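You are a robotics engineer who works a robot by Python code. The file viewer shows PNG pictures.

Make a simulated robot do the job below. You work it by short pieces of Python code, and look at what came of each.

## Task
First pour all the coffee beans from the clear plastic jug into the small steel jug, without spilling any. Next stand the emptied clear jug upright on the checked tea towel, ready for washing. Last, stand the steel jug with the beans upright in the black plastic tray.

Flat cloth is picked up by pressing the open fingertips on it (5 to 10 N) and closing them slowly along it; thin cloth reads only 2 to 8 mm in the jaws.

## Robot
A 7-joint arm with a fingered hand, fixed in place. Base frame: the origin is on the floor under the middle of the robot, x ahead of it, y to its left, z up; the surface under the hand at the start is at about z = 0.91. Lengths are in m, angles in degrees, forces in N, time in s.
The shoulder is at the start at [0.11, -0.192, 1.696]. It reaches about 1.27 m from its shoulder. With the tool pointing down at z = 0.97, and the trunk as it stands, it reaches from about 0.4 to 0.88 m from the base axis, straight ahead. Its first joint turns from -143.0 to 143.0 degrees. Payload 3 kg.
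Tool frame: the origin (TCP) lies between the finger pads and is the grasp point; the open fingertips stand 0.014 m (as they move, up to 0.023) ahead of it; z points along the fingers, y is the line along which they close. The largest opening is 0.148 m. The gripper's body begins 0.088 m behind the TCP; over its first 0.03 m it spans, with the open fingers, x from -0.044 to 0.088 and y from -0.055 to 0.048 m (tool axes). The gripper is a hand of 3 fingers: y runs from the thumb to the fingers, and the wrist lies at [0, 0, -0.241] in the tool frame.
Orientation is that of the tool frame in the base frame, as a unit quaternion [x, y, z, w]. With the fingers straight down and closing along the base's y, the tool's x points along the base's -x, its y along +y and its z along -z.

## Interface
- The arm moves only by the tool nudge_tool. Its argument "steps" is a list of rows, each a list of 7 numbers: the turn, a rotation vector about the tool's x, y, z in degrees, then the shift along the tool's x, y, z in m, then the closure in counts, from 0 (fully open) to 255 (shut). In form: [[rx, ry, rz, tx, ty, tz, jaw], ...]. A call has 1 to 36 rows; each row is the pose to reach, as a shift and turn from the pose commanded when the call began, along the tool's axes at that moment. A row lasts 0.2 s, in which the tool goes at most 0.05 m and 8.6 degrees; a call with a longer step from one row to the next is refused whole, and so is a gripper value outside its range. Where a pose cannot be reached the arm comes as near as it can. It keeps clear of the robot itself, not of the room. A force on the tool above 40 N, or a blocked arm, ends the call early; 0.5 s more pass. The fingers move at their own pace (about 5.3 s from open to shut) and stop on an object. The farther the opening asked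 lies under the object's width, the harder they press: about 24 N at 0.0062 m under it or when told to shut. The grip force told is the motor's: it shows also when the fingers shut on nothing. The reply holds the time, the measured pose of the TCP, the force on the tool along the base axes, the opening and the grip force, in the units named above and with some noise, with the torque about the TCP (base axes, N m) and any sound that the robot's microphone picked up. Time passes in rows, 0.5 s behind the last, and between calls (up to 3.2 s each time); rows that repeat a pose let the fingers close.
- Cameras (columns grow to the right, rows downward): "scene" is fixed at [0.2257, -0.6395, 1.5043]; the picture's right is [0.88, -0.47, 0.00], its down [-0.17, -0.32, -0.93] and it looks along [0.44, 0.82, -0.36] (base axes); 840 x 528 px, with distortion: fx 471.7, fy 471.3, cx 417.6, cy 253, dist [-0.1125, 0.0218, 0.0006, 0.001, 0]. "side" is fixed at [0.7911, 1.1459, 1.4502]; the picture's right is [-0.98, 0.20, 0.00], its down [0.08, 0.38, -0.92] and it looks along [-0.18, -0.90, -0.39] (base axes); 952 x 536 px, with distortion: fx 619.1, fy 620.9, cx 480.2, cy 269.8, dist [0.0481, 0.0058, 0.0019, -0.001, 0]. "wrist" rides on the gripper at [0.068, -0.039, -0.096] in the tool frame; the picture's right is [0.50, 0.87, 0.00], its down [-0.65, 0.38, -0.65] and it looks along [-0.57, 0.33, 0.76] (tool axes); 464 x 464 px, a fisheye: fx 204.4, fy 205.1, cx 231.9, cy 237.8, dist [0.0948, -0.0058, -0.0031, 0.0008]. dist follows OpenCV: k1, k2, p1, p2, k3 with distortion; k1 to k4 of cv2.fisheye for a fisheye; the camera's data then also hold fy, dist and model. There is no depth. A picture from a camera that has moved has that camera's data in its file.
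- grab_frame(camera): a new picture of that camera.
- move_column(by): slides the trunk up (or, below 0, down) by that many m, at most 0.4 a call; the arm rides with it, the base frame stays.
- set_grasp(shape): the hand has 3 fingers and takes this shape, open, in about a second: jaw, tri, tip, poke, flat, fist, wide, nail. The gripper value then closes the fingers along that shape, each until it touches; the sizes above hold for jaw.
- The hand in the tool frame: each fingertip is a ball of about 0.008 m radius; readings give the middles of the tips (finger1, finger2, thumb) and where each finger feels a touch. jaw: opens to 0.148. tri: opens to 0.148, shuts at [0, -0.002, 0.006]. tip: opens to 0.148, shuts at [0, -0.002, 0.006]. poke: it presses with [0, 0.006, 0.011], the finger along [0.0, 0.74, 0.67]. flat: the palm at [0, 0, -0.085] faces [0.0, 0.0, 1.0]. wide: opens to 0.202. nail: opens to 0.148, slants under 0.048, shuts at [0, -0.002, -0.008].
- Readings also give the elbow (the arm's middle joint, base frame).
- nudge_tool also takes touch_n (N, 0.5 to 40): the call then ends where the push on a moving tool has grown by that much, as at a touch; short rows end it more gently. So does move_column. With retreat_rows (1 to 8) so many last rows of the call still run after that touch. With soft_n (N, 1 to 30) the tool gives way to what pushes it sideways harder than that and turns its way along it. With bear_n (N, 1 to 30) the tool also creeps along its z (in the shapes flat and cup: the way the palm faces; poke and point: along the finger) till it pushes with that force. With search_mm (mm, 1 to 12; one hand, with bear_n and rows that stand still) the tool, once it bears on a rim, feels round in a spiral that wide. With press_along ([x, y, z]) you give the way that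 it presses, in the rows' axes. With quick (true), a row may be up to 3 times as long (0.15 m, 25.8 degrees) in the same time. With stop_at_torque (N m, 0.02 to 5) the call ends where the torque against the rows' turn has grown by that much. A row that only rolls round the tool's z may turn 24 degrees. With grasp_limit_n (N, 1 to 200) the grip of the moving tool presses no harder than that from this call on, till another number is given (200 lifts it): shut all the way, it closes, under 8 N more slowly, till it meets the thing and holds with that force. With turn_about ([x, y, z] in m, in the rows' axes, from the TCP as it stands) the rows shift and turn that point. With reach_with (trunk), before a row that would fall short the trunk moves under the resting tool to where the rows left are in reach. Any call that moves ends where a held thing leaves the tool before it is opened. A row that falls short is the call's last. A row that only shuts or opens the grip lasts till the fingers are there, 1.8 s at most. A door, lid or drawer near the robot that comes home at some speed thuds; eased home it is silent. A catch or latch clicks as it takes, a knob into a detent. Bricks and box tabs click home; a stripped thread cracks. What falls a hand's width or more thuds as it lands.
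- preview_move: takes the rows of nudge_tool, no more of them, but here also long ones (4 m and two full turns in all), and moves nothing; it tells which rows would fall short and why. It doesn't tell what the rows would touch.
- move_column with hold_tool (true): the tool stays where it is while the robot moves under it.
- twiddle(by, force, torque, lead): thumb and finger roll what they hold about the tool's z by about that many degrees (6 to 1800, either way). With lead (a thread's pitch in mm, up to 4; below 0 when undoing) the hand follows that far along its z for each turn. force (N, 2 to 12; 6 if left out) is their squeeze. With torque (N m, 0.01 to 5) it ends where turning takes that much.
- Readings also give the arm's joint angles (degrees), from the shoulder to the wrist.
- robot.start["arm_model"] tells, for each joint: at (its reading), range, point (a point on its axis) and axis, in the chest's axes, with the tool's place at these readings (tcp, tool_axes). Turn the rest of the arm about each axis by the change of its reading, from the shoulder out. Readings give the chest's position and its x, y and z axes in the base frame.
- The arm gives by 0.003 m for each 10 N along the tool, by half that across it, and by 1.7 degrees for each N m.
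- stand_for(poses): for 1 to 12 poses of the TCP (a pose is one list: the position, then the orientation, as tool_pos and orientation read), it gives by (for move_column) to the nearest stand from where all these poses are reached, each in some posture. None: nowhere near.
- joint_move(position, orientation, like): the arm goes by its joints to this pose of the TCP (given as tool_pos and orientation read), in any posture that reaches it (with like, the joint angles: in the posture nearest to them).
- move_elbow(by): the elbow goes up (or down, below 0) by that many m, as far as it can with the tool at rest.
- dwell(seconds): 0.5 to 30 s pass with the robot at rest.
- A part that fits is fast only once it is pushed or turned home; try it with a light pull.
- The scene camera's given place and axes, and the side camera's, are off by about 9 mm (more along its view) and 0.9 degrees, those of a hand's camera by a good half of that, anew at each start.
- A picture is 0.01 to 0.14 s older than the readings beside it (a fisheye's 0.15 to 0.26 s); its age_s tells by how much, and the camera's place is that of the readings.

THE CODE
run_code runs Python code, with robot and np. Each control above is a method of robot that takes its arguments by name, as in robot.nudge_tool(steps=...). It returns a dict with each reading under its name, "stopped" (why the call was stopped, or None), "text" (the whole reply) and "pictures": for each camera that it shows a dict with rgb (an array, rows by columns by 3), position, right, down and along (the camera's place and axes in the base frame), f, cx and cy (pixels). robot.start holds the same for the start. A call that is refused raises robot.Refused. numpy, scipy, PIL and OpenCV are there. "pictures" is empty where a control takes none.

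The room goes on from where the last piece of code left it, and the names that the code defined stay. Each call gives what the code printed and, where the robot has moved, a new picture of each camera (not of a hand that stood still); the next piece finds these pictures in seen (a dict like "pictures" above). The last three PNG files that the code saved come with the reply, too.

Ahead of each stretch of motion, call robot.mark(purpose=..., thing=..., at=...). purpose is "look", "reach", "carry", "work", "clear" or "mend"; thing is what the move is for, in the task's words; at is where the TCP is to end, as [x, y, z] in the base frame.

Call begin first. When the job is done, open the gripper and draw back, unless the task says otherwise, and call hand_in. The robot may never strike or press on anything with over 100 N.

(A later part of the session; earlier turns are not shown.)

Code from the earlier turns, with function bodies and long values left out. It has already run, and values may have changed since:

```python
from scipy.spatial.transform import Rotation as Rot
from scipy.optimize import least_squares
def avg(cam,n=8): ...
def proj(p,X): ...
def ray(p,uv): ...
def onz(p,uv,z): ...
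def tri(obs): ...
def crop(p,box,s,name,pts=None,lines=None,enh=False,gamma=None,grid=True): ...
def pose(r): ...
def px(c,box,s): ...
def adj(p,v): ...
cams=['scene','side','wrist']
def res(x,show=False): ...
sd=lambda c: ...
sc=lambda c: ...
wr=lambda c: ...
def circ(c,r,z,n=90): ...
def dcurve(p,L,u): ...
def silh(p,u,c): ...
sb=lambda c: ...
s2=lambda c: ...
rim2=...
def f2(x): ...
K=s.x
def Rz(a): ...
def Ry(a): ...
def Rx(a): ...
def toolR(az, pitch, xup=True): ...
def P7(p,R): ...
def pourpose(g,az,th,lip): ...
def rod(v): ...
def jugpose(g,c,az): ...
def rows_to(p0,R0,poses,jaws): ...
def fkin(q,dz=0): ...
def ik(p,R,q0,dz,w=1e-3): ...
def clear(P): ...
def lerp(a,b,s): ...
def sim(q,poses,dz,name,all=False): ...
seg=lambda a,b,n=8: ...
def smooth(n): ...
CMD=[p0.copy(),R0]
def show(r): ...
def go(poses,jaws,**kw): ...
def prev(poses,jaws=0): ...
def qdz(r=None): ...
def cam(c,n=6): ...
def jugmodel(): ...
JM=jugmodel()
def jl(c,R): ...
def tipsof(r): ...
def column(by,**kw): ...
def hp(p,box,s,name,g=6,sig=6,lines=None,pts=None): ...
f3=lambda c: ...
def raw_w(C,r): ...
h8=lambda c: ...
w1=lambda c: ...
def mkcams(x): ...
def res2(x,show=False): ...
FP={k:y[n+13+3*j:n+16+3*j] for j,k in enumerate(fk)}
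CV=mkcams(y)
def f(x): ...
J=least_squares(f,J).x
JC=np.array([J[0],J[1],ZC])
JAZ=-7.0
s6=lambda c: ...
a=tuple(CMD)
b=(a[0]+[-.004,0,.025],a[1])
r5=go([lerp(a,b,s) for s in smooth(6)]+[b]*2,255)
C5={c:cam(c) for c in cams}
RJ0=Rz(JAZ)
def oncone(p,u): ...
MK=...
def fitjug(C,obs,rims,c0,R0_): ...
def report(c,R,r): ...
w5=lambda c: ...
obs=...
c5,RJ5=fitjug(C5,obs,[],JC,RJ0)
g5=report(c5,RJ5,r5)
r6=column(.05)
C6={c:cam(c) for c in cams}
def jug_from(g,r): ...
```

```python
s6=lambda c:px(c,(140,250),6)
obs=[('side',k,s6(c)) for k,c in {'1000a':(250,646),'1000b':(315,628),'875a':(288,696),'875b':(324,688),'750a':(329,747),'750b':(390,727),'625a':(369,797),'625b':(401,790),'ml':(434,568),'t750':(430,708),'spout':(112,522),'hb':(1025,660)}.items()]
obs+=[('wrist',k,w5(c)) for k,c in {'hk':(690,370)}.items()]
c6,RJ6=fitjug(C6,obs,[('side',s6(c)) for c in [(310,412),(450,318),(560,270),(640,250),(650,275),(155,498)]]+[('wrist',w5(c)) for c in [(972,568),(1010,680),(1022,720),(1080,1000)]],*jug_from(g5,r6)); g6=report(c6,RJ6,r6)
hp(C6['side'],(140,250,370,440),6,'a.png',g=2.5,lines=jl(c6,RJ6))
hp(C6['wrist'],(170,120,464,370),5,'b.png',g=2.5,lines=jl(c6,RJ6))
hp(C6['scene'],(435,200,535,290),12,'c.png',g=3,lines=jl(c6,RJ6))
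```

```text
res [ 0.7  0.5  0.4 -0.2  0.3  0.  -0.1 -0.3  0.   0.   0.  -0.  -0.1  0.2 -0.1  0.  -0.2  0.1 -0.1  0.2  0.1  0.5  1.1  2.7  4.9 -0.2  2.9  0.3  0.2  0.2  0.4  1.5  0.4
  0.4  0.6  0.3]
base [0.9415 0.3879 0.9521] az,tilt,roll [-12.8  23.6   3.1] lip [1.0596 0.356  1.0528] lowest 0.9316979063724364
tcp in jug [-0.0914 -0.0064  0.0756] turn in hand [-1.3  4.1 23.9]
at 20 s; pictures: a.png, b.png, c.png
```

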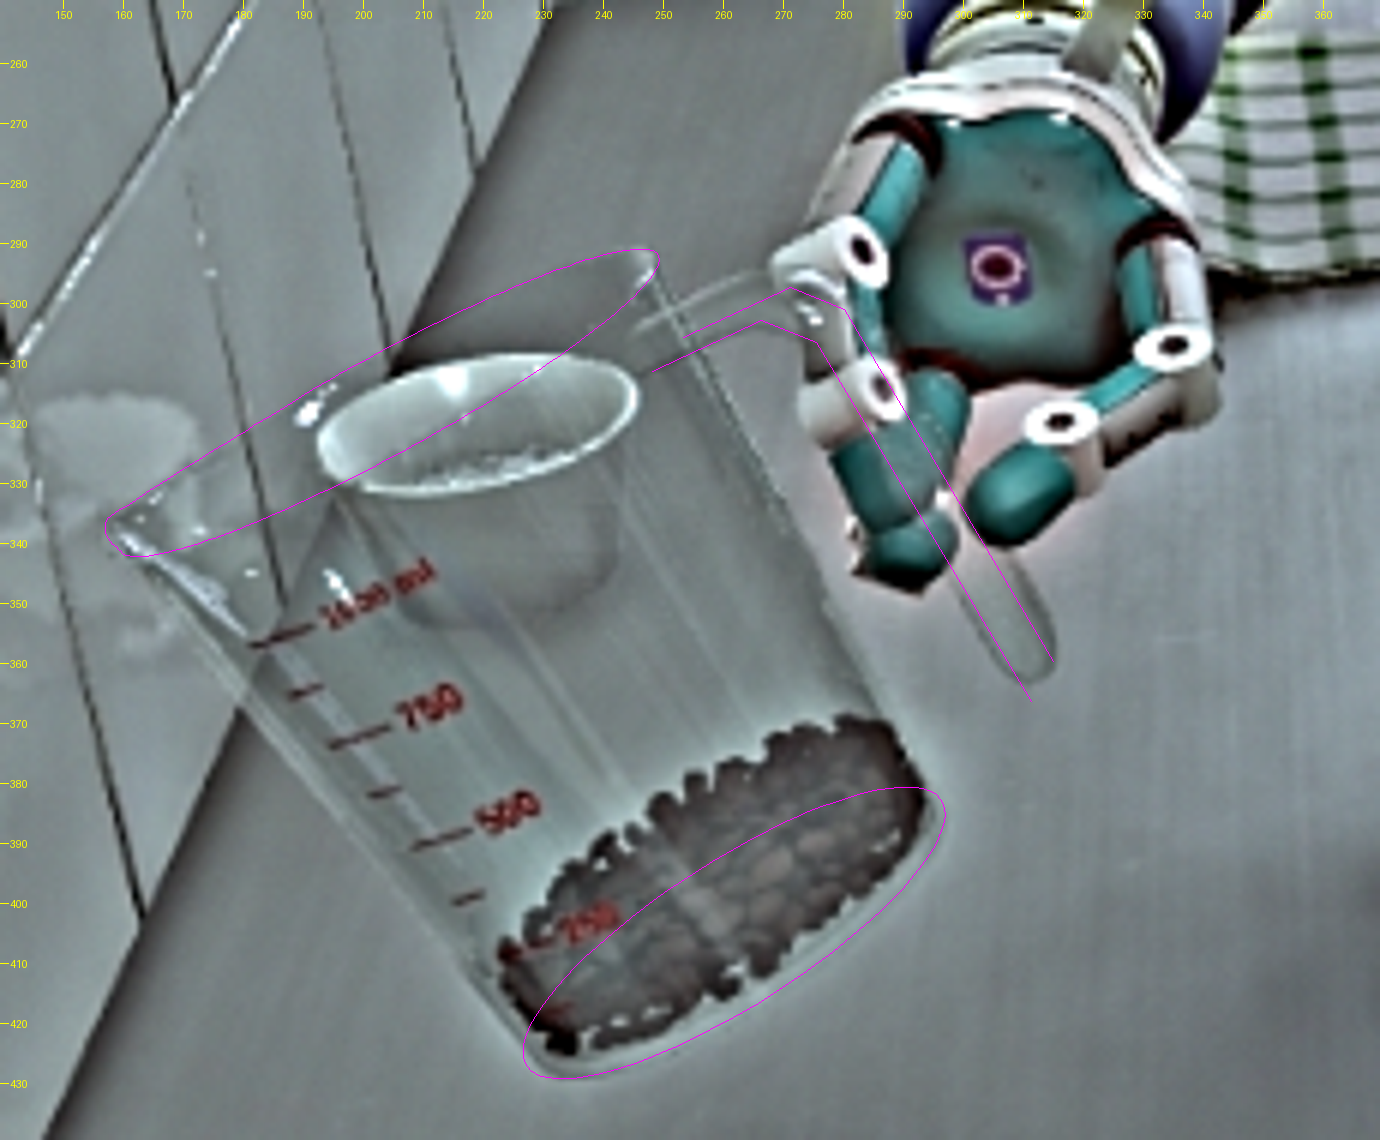

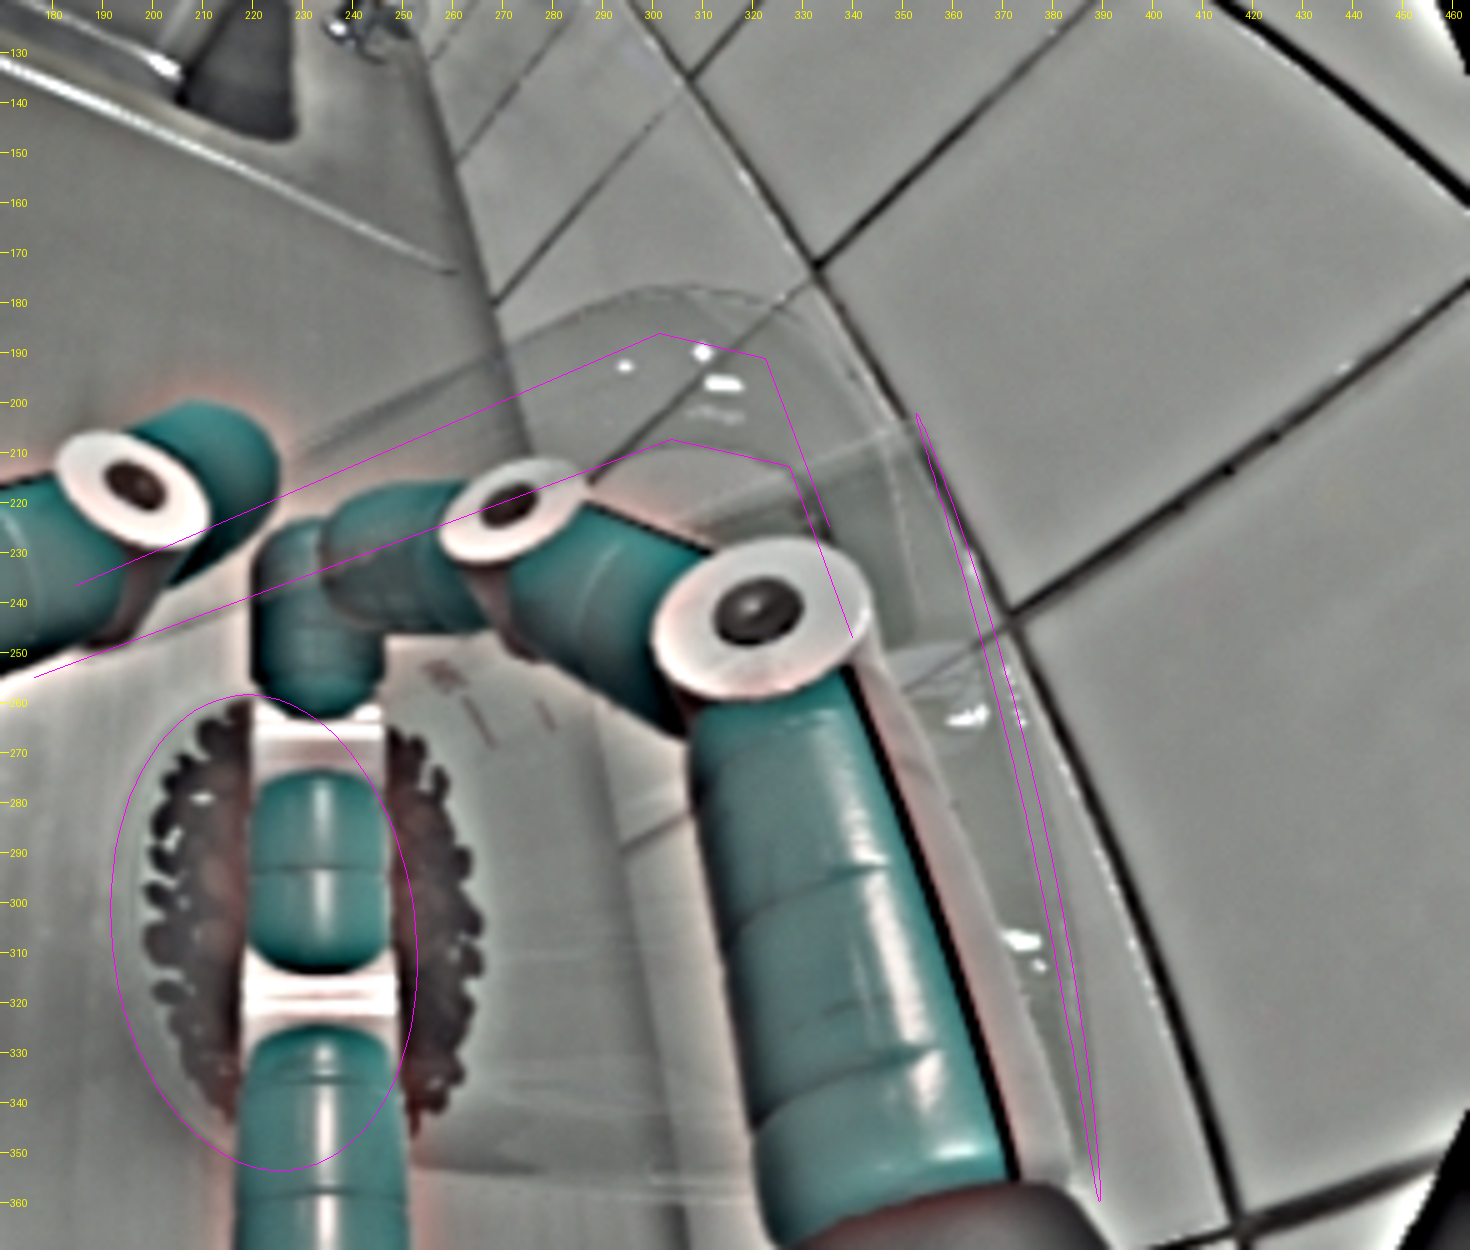

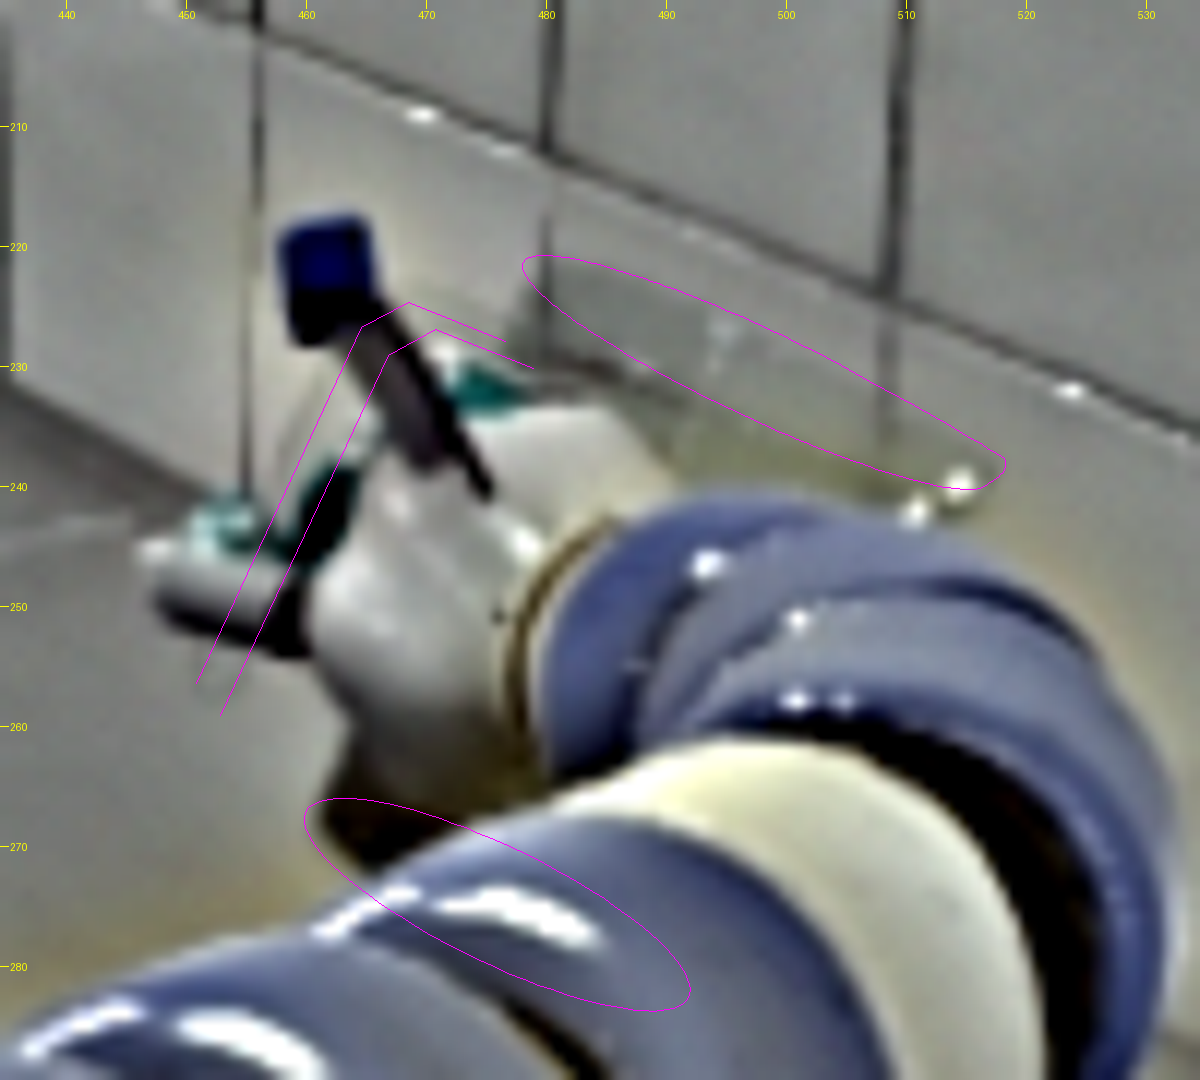

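```python
w1b=lambda c:px(c,(10,120),11); w0b=lambda c:px(c,(310,100),11)
rim3=rim2+[('w1',w1b(c)) for c in [(368,172),(440,190),(478,240),(450,300),(400,335),(330,355),(270,357),(215,335)]]+[('wrist',w0b(c)) for c in [(520,560),(535,490),(575,425),(635,378),(722,356),(845,540),(825,620)]]
def f2(x): return [dcurve(CV[c],circ(x[:2],x[2],x[3],360),u) for c,u in rim3]
s=least_squares(f2,K[:4],loss='soft_l1'); print(s.x,np.round(s.fun,1)); K[:4]=s.x
ST=np.array([K[0],K[1],K[3]]); STL=[circ(K[:2],K[2],K[3]),circ(K[:2],K[4],.912)]
print('steel spout az',np.degrees(np.arctan2(*(FP['st_spout']-ST)[[1,0]])))
X,e=tri([(CV['side'],sb((100,430))),(CV['scene'],s2((810,470))),(CV['wrist'],w0b((240,680)))]); print(X,e,np.degrees(np.arctan2(*(X-ST)[[1,0]])))
PAZ=-15; LIP=MK['spout'].copy()
gN=(np.array([-.0905,-.006,.0745]),toolR(90,9))
W1=(pourpose(gN,PAZ,80,ST+Rz(PAZ).apply([-.012,0,0]))[0],Rz(PAZ)*Ry(62)*gN[1]); W1[0][2]=1.225; print(W1[0])
a=(CMD[0]+[0,0,.10],CMD[1])
def carry(a,b,n=36):
    out=[]
    for t in np.linspace(0,1,n+1)[1:]:
        s=t*t*(3-2*t); u=min(1,t/.7); u=u*u*(3-2*u); v=min(1,t/.5); v=v*v*(3-2*v)
        p=lerp(a,b,s)[0]; p[2]=a[0][2]+(b[0][2]-a[0][2])*v; out.append((p,lerp(a,b,u)[1]))
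    return out
cp=carry(a,W1)
q,dz=qdz(); q=sim(q,cp[2::3],dz+.1,'carry',True)
q=sim(q,[(pourpose(gN,PAZ,t,ST)[0],Rz(PAZ)*Ry(h)*gN[1]) for t,h in [(90,90),(100,110),(115,135),(130,154)]],dz+.1,'pour',True)
```

```text
[0.5123 0.64   0.0351 1.0201] [0.2 0.  0.1 0.  0.1 0.1 0.3 0.  0.4 0.2 0.3 0.1 0.3 0.3 0.3 0.6 0.2 0.3 0.3 0.3 0.2 0.1 0.7 0.3 0.1 0.2 0.  0.2 0.2 0.9]
steel spout az 166.31276639414568
[0.5863 0.6131 0.9769] [array([ 0.2, -0.7]), array([-0.4,  0.4]), array([-0.4,  0.8])] -19.994489185560543
[0.4083 0.6613 1.225 ]
   [  0.5  24.  -13.6   3.3  73.3 -19.    4.7] 0.0
   [  8.   23.6 -19.7   3.4  68.5 -17.8  13.5] 0.0
   [ 16.4  23.4 -27.    2.7  64.6 -15.9  23.9] 0.0
   [ 23.6  23.4 -33.8   1.5  63.2 -13.5  34.4] 0.0
   [ 18.5  15.1 -36.    8.9  27.9 -17.6  62.3] 0.0
   [  6.3  11.3 -36.   14.2  15.6 -20.2  75.3] 0.0
   [ -4.2   9.6 -36.   17.    9.8 -20.3  83.9] 0.0
   [-12.8   8.9 -36.   18.5   5.6 -19.5  89.5] 0.0
   [-19.3   8.6 -36.   19.1   2.1 -18.3  91.8] 0.0
   [-23.7   8.7 -36.   19.1  -0.8 -17.   93.8] 0.0
   [-26.3   8.8 -36.   18.9  -2.7 -16.1  95.6] 0.0
   [-27.1   8.8 -36.   18.8  -3.5 -15.7  96.3] 0.0
carry [-27.1   8.8 -36.   18.8  -3.5 -15.7  96.3] 0.0 [0.214 0.189 0.227 0.187 0.217]
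   [-18.9   8.1 -34.2  16.2  14.8 -14.2 109.6] 0.0
   [-14.    8.3 -34.4  14.8  22.  -13.6 123.5] 0.0
   [ -8.6   9.1 -33.8  12.9  32.8 -12.3 140.7] 0.0
   [ -5.7  10.4 -32.1  11.3  44.7 -11.1 152.5] 0.0
pour [ -5.7  10.4 -32.1  11.3  44.7 -11.1 152.5] 0.0 [0.168 0.152 0.507 0.517 0.165]
at 20 s; pictures: none, as the robot has not moved
```

```python
robot.mark(purpose='carry',thing='clear plastic jug',at=[float(v) for v in W1[0]])
r7=column(.10)
cp=carry(tuple(CMD),W1)
prev(cp,255)
prev(cp[1::2]+[(pourpose(gN,PAZ,t,ST)[0],Rz(PAZ)*Ry(h)*gN[1]) for t,h in [(85,75),(90,90),(100,110),(108,122),(115,135),(130,154)]],255)
C7={c:cam(c) for c in cams}
hp(C7['side'],(130,170,370,380),5,'a.png',g=2.5,lines=jl(*jug_from(g6,r7)),pts=tipsof(r7))
hp(C7['wrist'],(170,120,464,370),4,'b.png',g=2.5,lines=jl(*jug_from(g6,r7)),pts=tipsof(r7))
```

```text
time_s: 22.2
tool_pos: [0.8882, 0.3894, 1.157]
orientation: [0.569, 0.504, 0.486, -0.432]
ft_force: [0.1, 0.9, -2.0]
torque: [0.03, 0.13, 0.03]
gripper_width: 0.0116
grasp_force: 23.6
shape: jaw
fingertips: [[0.0008, 0.0072, 0.0007], [-0.0074, 0.0026, 0.0048], [-0.0005, -0.0156, 0.0047]]
touch: [[0.0215, 0.0086, -0.0078], [-0.0032, 0.0009, 0.005], [-0.0025, -0.0105, 0.0061]]
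joint angles: [-0.8, 24.1, -12.4, 3.2, 74.2, -19.3, 1.6]
elbow: [0.6323, -0.0341, 1.2245]
trunk travel left (down, up): [-0.664, 0.226]
chest position: [0.0032, -0.0008, 1.4599]
chest axes: [[1.0, 0.0, -0.0025], [0.0, 1.0, 0.0004], [0.0025, -0.0004, 1.0]]
err mm [-0.9  0.3  0.3] deg [0.1  0.09 0.15]
max step 0.023008251188108078 3.715850530824499
every row is in reach
fingertips at the last pose, as now bent (base frame): [[0.41, 0.661, 1.22], [0.402, 0.666, 1.219], [0.4, 0.668, 1.238]]
max step 0.0552866782310498 20.000000000000004
every row is in reach
fingertips at the last pose, as now bent (base frame): [[0.554, 0.623, 1.184], [0.555, 0.625, 1.193], [0.574, 0.621, 1.195]]
at 22 s; pictures: scene, wrist, side, a.png, b.png
```

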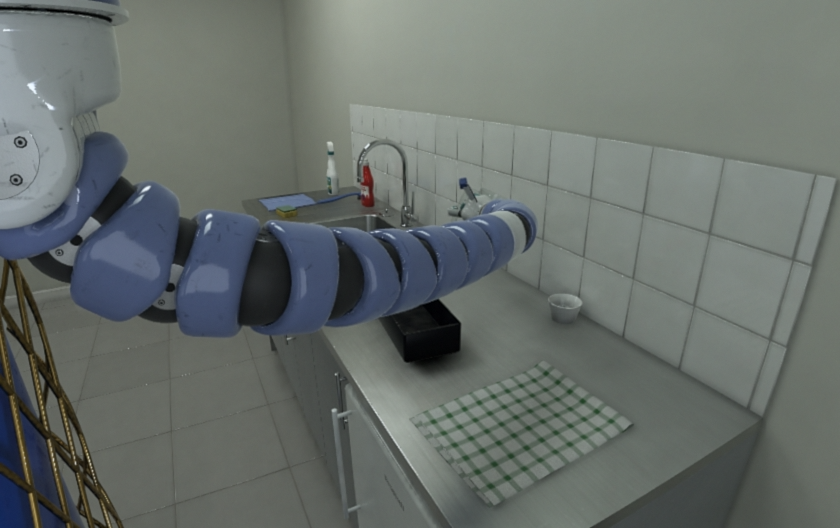

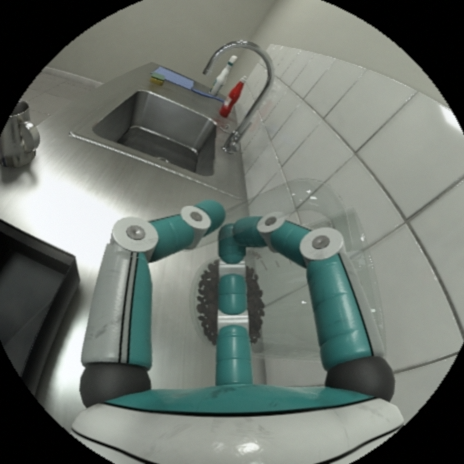

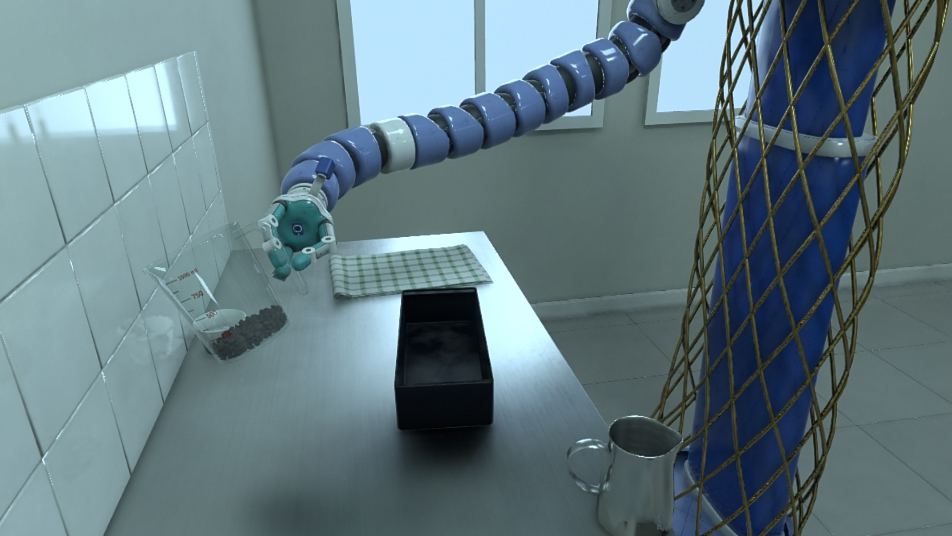

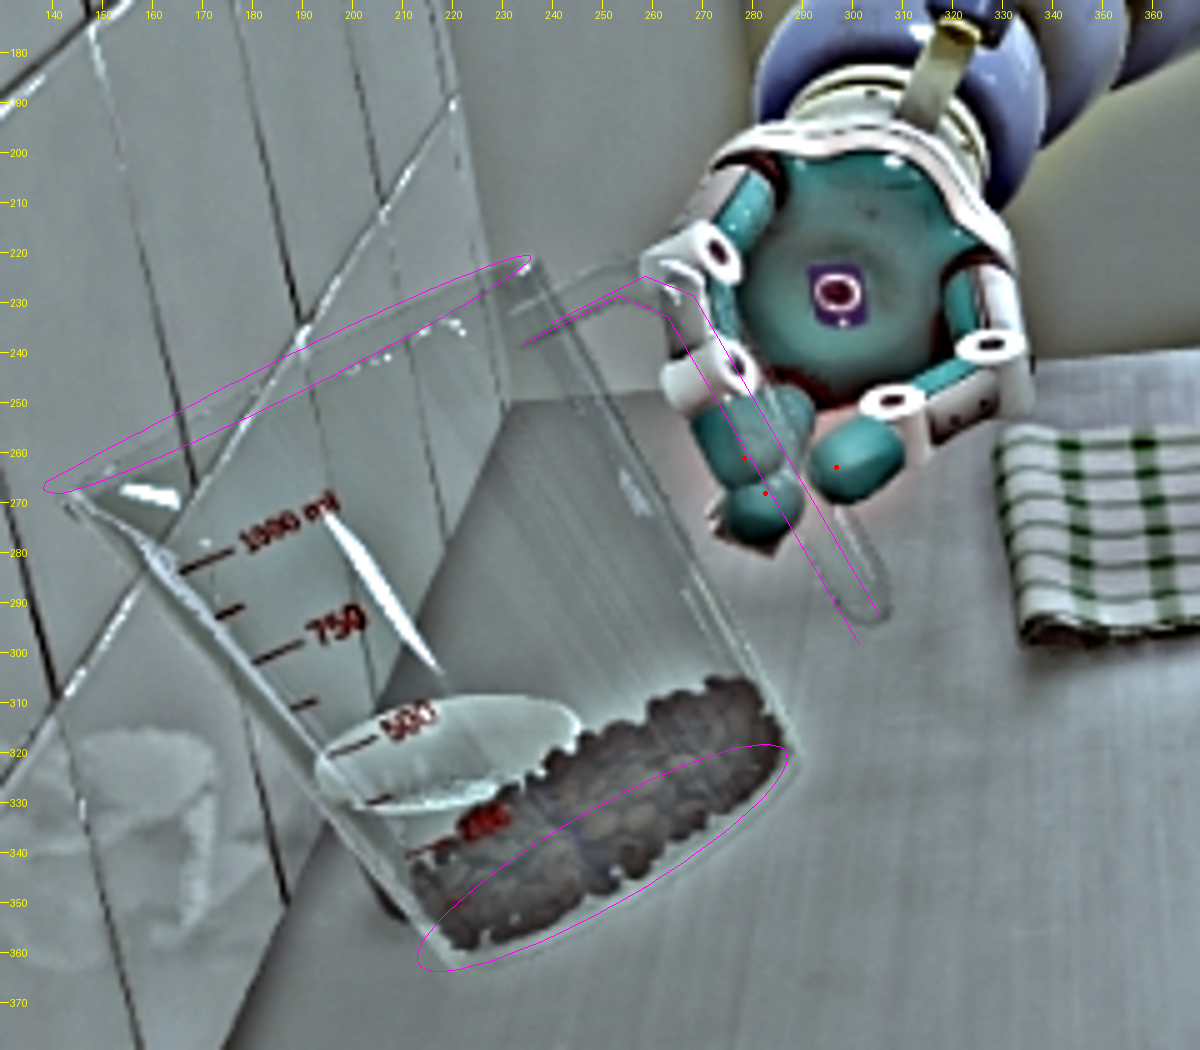

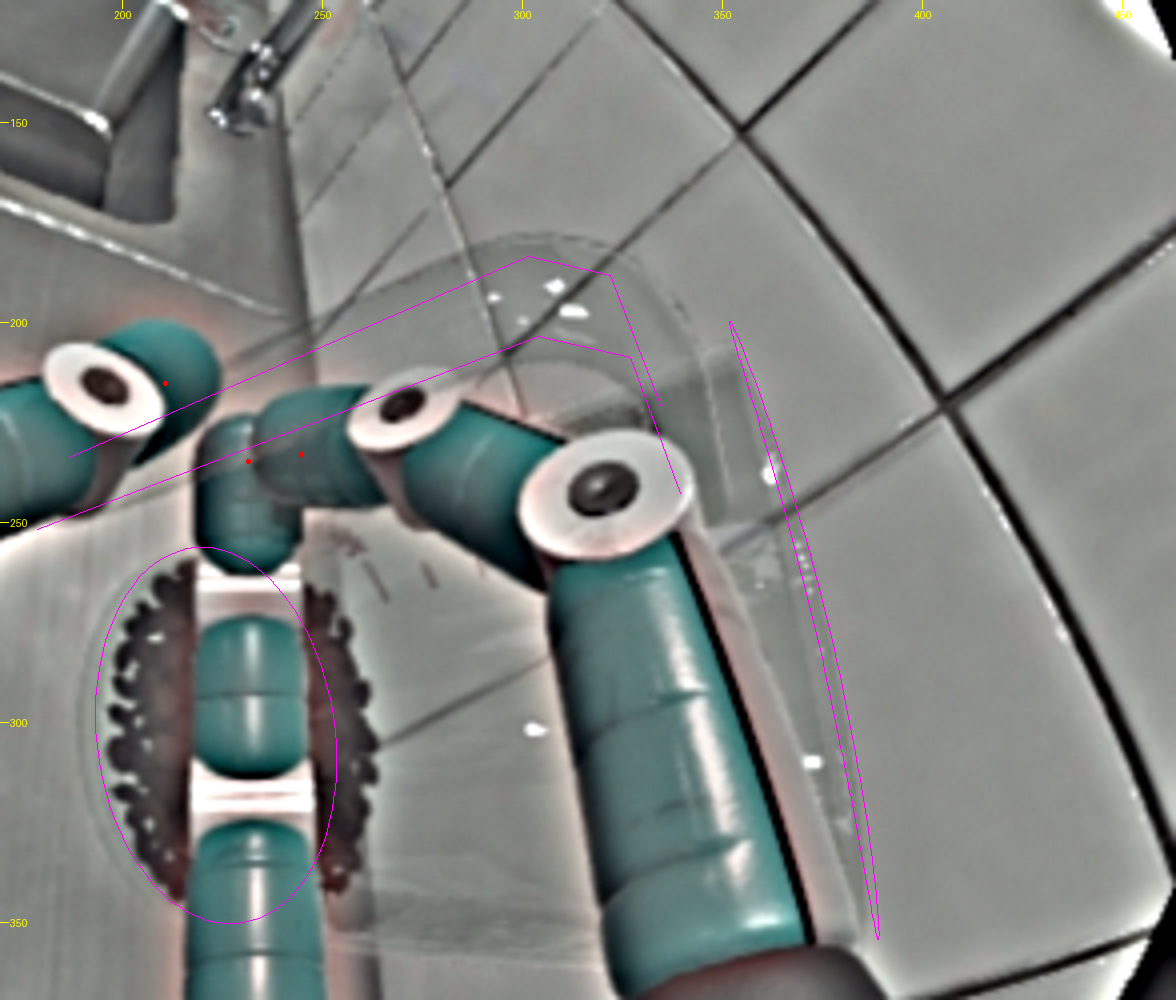

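```python
W1=(W1[0],Rz(PAZ)*Ry(52)*gN[1])
cp=carry(tuple(CMD),W1)
r8=go(cp,255)
C8={c:cam(c) for c in cams}
hp(C8['side'],(600,190,860,480),4,'a.png',g=2.0,lines=jl(*jug_from(g6,r8))+STL,pts=tipsof(r8))
hp(C8['wrist'],(170,120,464,400),5,'b.png',g=2.5,lines=jl(*jug_from(g6,r8))+STL,pts=tipsof(r8))
```

```text
time_s: 30.8
tool_pos: [0.4064, 0.6624, 1.2275]
orientation: [0.715, 0.192, 0.26, -0.62]
ft_force: [-0.6, 0.6, -2.1]
torque: [-0.05, 0.07, -0.01]
gripper_width: 0.0117
grasp_force: 24.0
shape: jaw
fingertips: [[0.0018, 0.0071, 0.0011], [-0.0055, 0.0042, 0.0054], [-0.0001, -0.0143, 0.0048]]
touch: [-, [-0.0042, 0.0016, 0.0046], [-0.0012, -0.0098, 0.0048]]
joint angles: [-39.0, 10.5, -28.1, 21.6, 0.0, -17.2, 96.8]
elbow: [0.2106, 0.1988, 1.1453]
joints allow a turn about the tool's z of: [80.0, -320.0]
trunk travel left (down, up): [-0.664, 0.226]
chest position: [0.0002, 0.0013, 1.4594]
chest axes: [[1.0, -0.0004, -0.0008], [0.0004, 1.0, -0.0004], [0.0008, 0.0004, 1.0]]
err mm [-1.9  1.1  2.5] deg [-0.   -0.13  0.18]
at 32 s; pictures: scene, wrist, side, a.png, b.png
```

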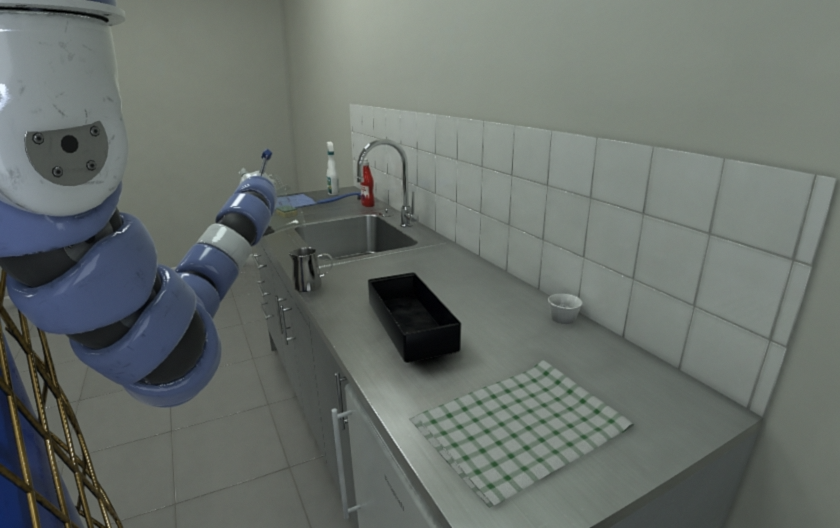

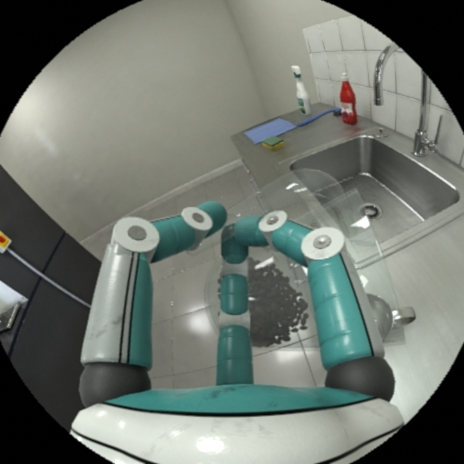

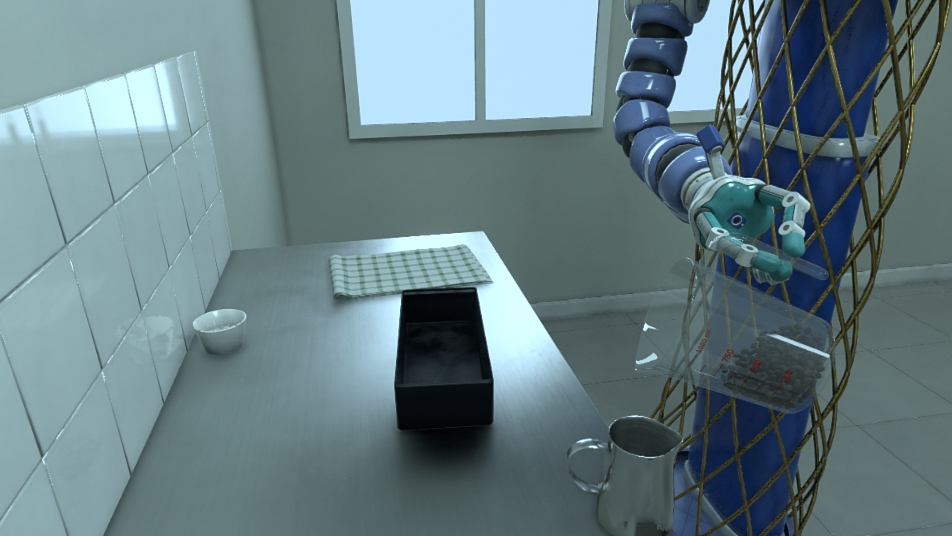

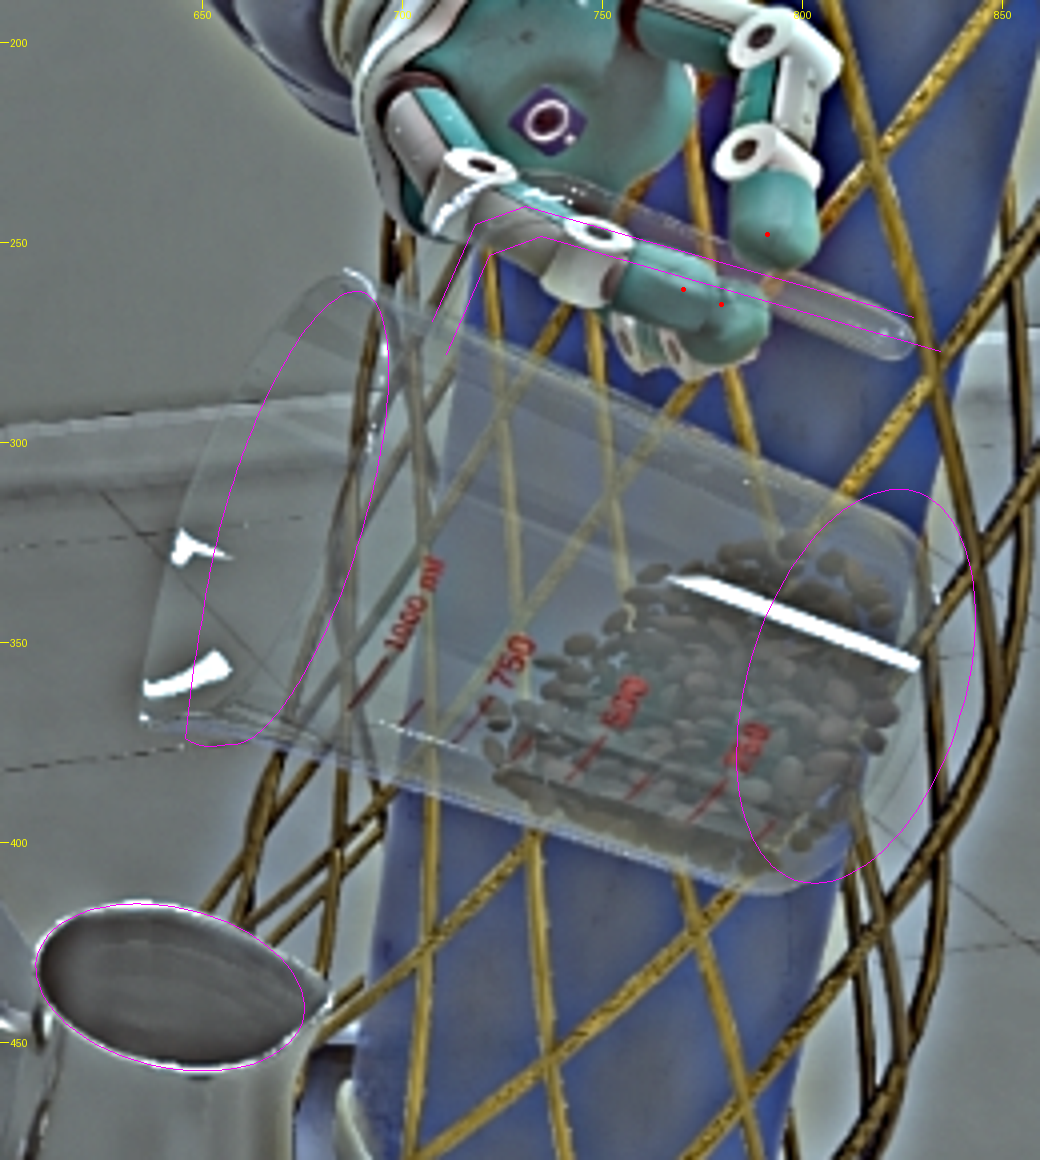

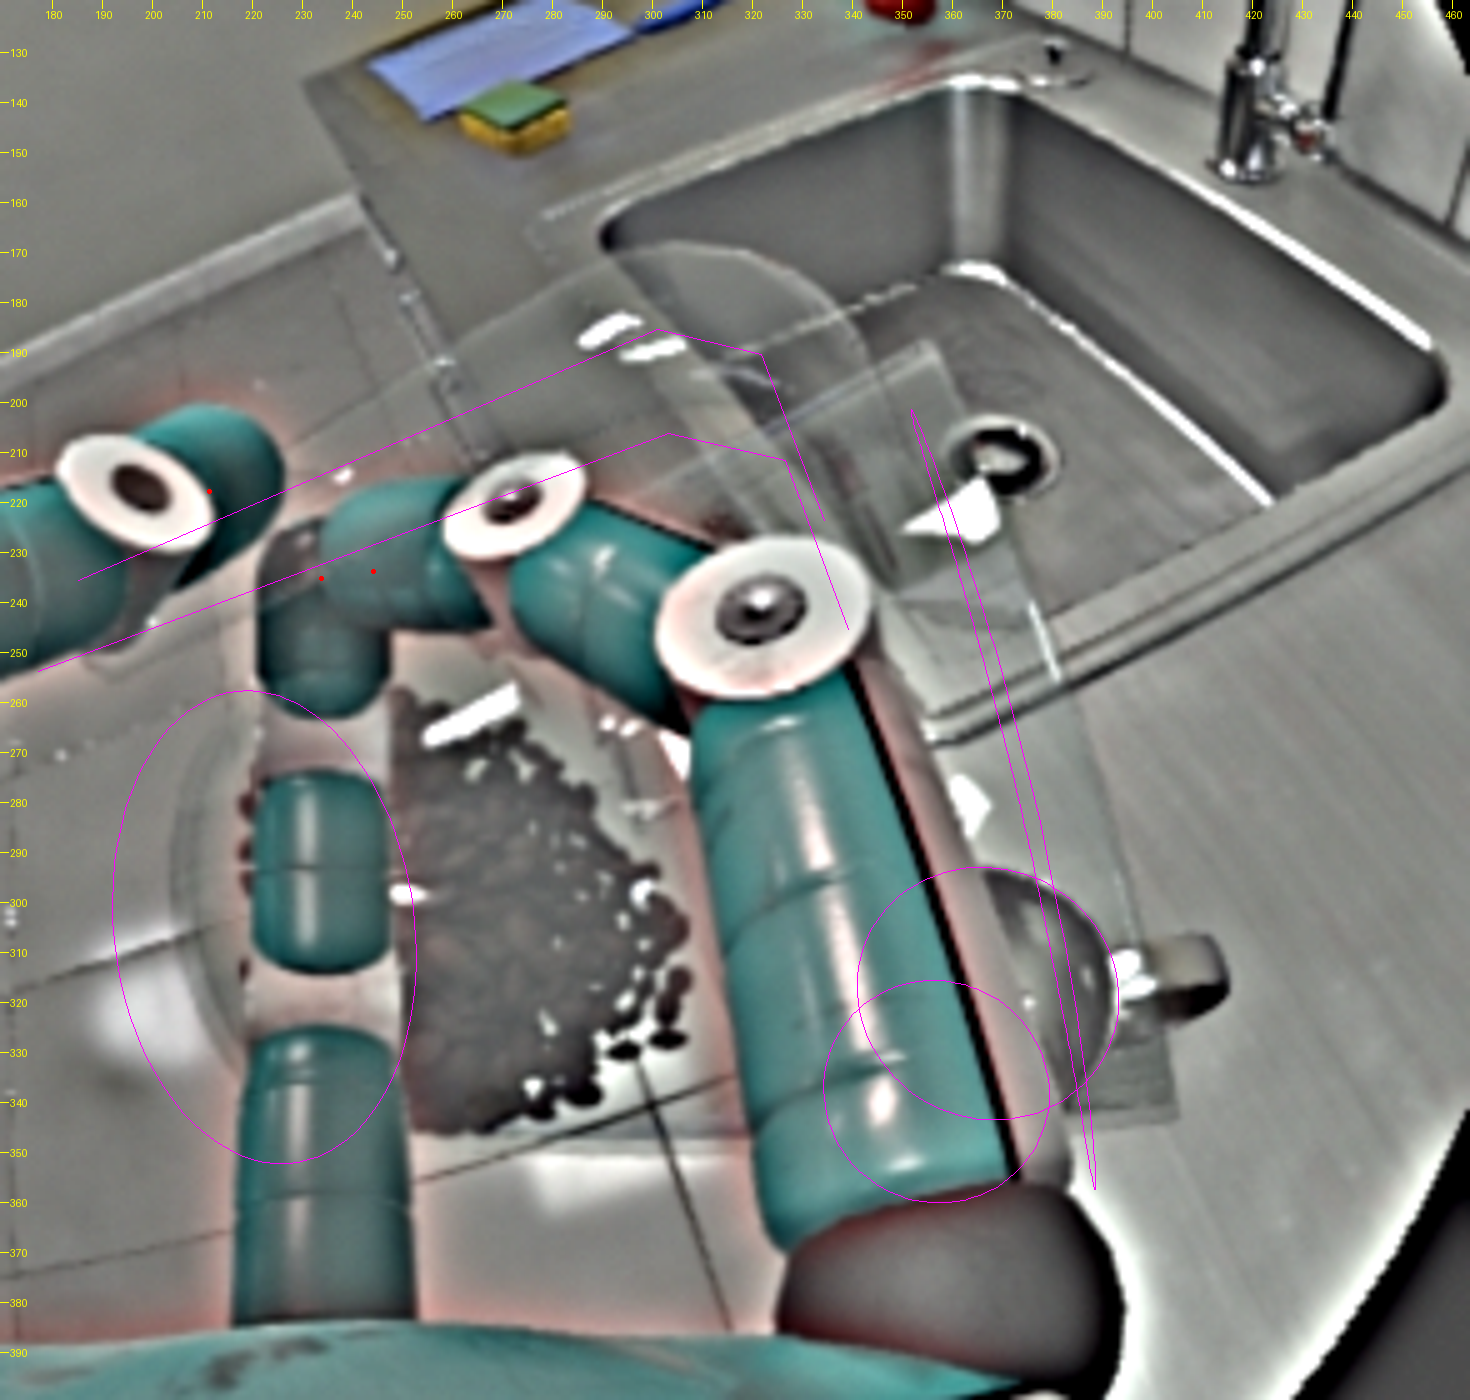

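```python
def conedist(p,u,c,R):
    v=R.inv().apply(ray(p,u)); o=R.inv().apply(p['position']-c)
    t=-(o[:2]@v[:2])/(v[:2]@v[:2]); X=o+t*v
    return (np.hypot(*X[:2])-(J[4]+J[5]*X[2]))/t*p['f']
def fitjug(C,obs,rims,c0,R0_,sils=()):
    def f(x):
        c=c0+x[:3]; R=Rot.from_rotvec(x[3:])*R0_; r=[]
        for cn,k,u in obs: r+=list(proj(C[cn],c+R.apply(MK[k]))[0]-u)
        for cn,u in rims: r.append(dcurve(C[cn],c+R.apply(JM[0]),u))
        for cn,u in sils: r.append(conedist(C[cn],u,c,R))
        return r
    s=least_squares(f,np.zeros(6),loss='soft_l1',x_scale=[.01]*3+[.1]*3); print('res',np.round(s.fun,1))
    return c0+s.x[:3],Rot.from_rotvec(s.x[3:])*R0_
JM[0][:,2]=.1422
def report(c,R,r):
    p,Rt=pose(r); lip=c+R.apply(LIP)
    print('az,tilt,roll',R.as_euler('ZXY',degrees=True)[[0,2,1]].round(1),'lip',lip,'lip rel (fwd,lat,up) mm',(1000*Rz(-PAZ).apply(lip-ST)).round(1))
    g=(R.inv().apply(p-c),R.inv()*Rt); print('tcp in jug',g[0],'turn in hand',(g[1].inv()*toolR(90,9)).as_rotvec(degrees=True).round(1)); return g
s4=lambda c:px(c,(600,190),4)
obs=[('side',k,s4(c)) for k,c in {'1000a':(350,707),'1000b':(388,657),'875a':(401,726),'875b':(423,698),'750a':(455,743),'750b':(494,695),'625a':(511,761),'625b':(535,735),'ml':(437,560),'t750':(511,661),'spout':(142,722),'hb':(888,338)}.items()]
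obs+=[('wrist','hk',w5((700,330)))]
rims=[('side',s4(c)) for c in [(165,575),(210,440),(280,320),(345,271),(383,340),(370,440)]]+[('wrist',w5(c)) for c in [(935,345),(1040,625),(1120,860),(1160,1040)]]
sils=[('side',s4(c)) for c in [(500,345),(800,480),(430,795),(700,878)]]+[('wrist',w5(c)) for c in [(600,1152),(760,1150),(830,395),(680,490)]]
c8,RJ8=fitjug(C8,obs,rims,*jug_from(g6,r8),sils); g8=report(c8,RJ8,r8)
hp(C8['side'],(600,220,860,480),5,'a.png',g=2.0,lines=jl(c8,RJ8)+STL)
hp(C8['wrist'],(170,140,464,400),5,'b.png',g=2.5,lines=jl(c8,RJ8)+STL)
hp(C8['scene'],(220,170,350,300),9,'c.png',g=3,lines=jl(c8,RJ8)+STL)
```

```text
res [ 0.4  0.4  0.4 -0.1 -0.1 -0.2  0.1  0.2  0.   0.2 -0.  -0.3 -0.3  0.2 -0.4  0.6 -0.2 -1.1  0.6 -0.2 -0.1  0.4  0.6  1.   3.9 -0.3  0.3  0.3  0.1  0.1  0.3  0.3  0.8
  0.5  0.4  0.  -0.5 -0.5  0.6 -0.8 -0.6 -0.3  0.6 -2.3]
az,tilt,roll [-18.7  69.9   1.8] lip [0.5235 0.6318 1.098 ] lip rel (fwd,lat,up) mm [12.9 -5.  77.9]
tcp in jug [-0.0916 -0.0041  0.0726] turn in hand [ 2.5  4.2 17.8]
at 32 s; pictures: a.png, b.png, c.png
```

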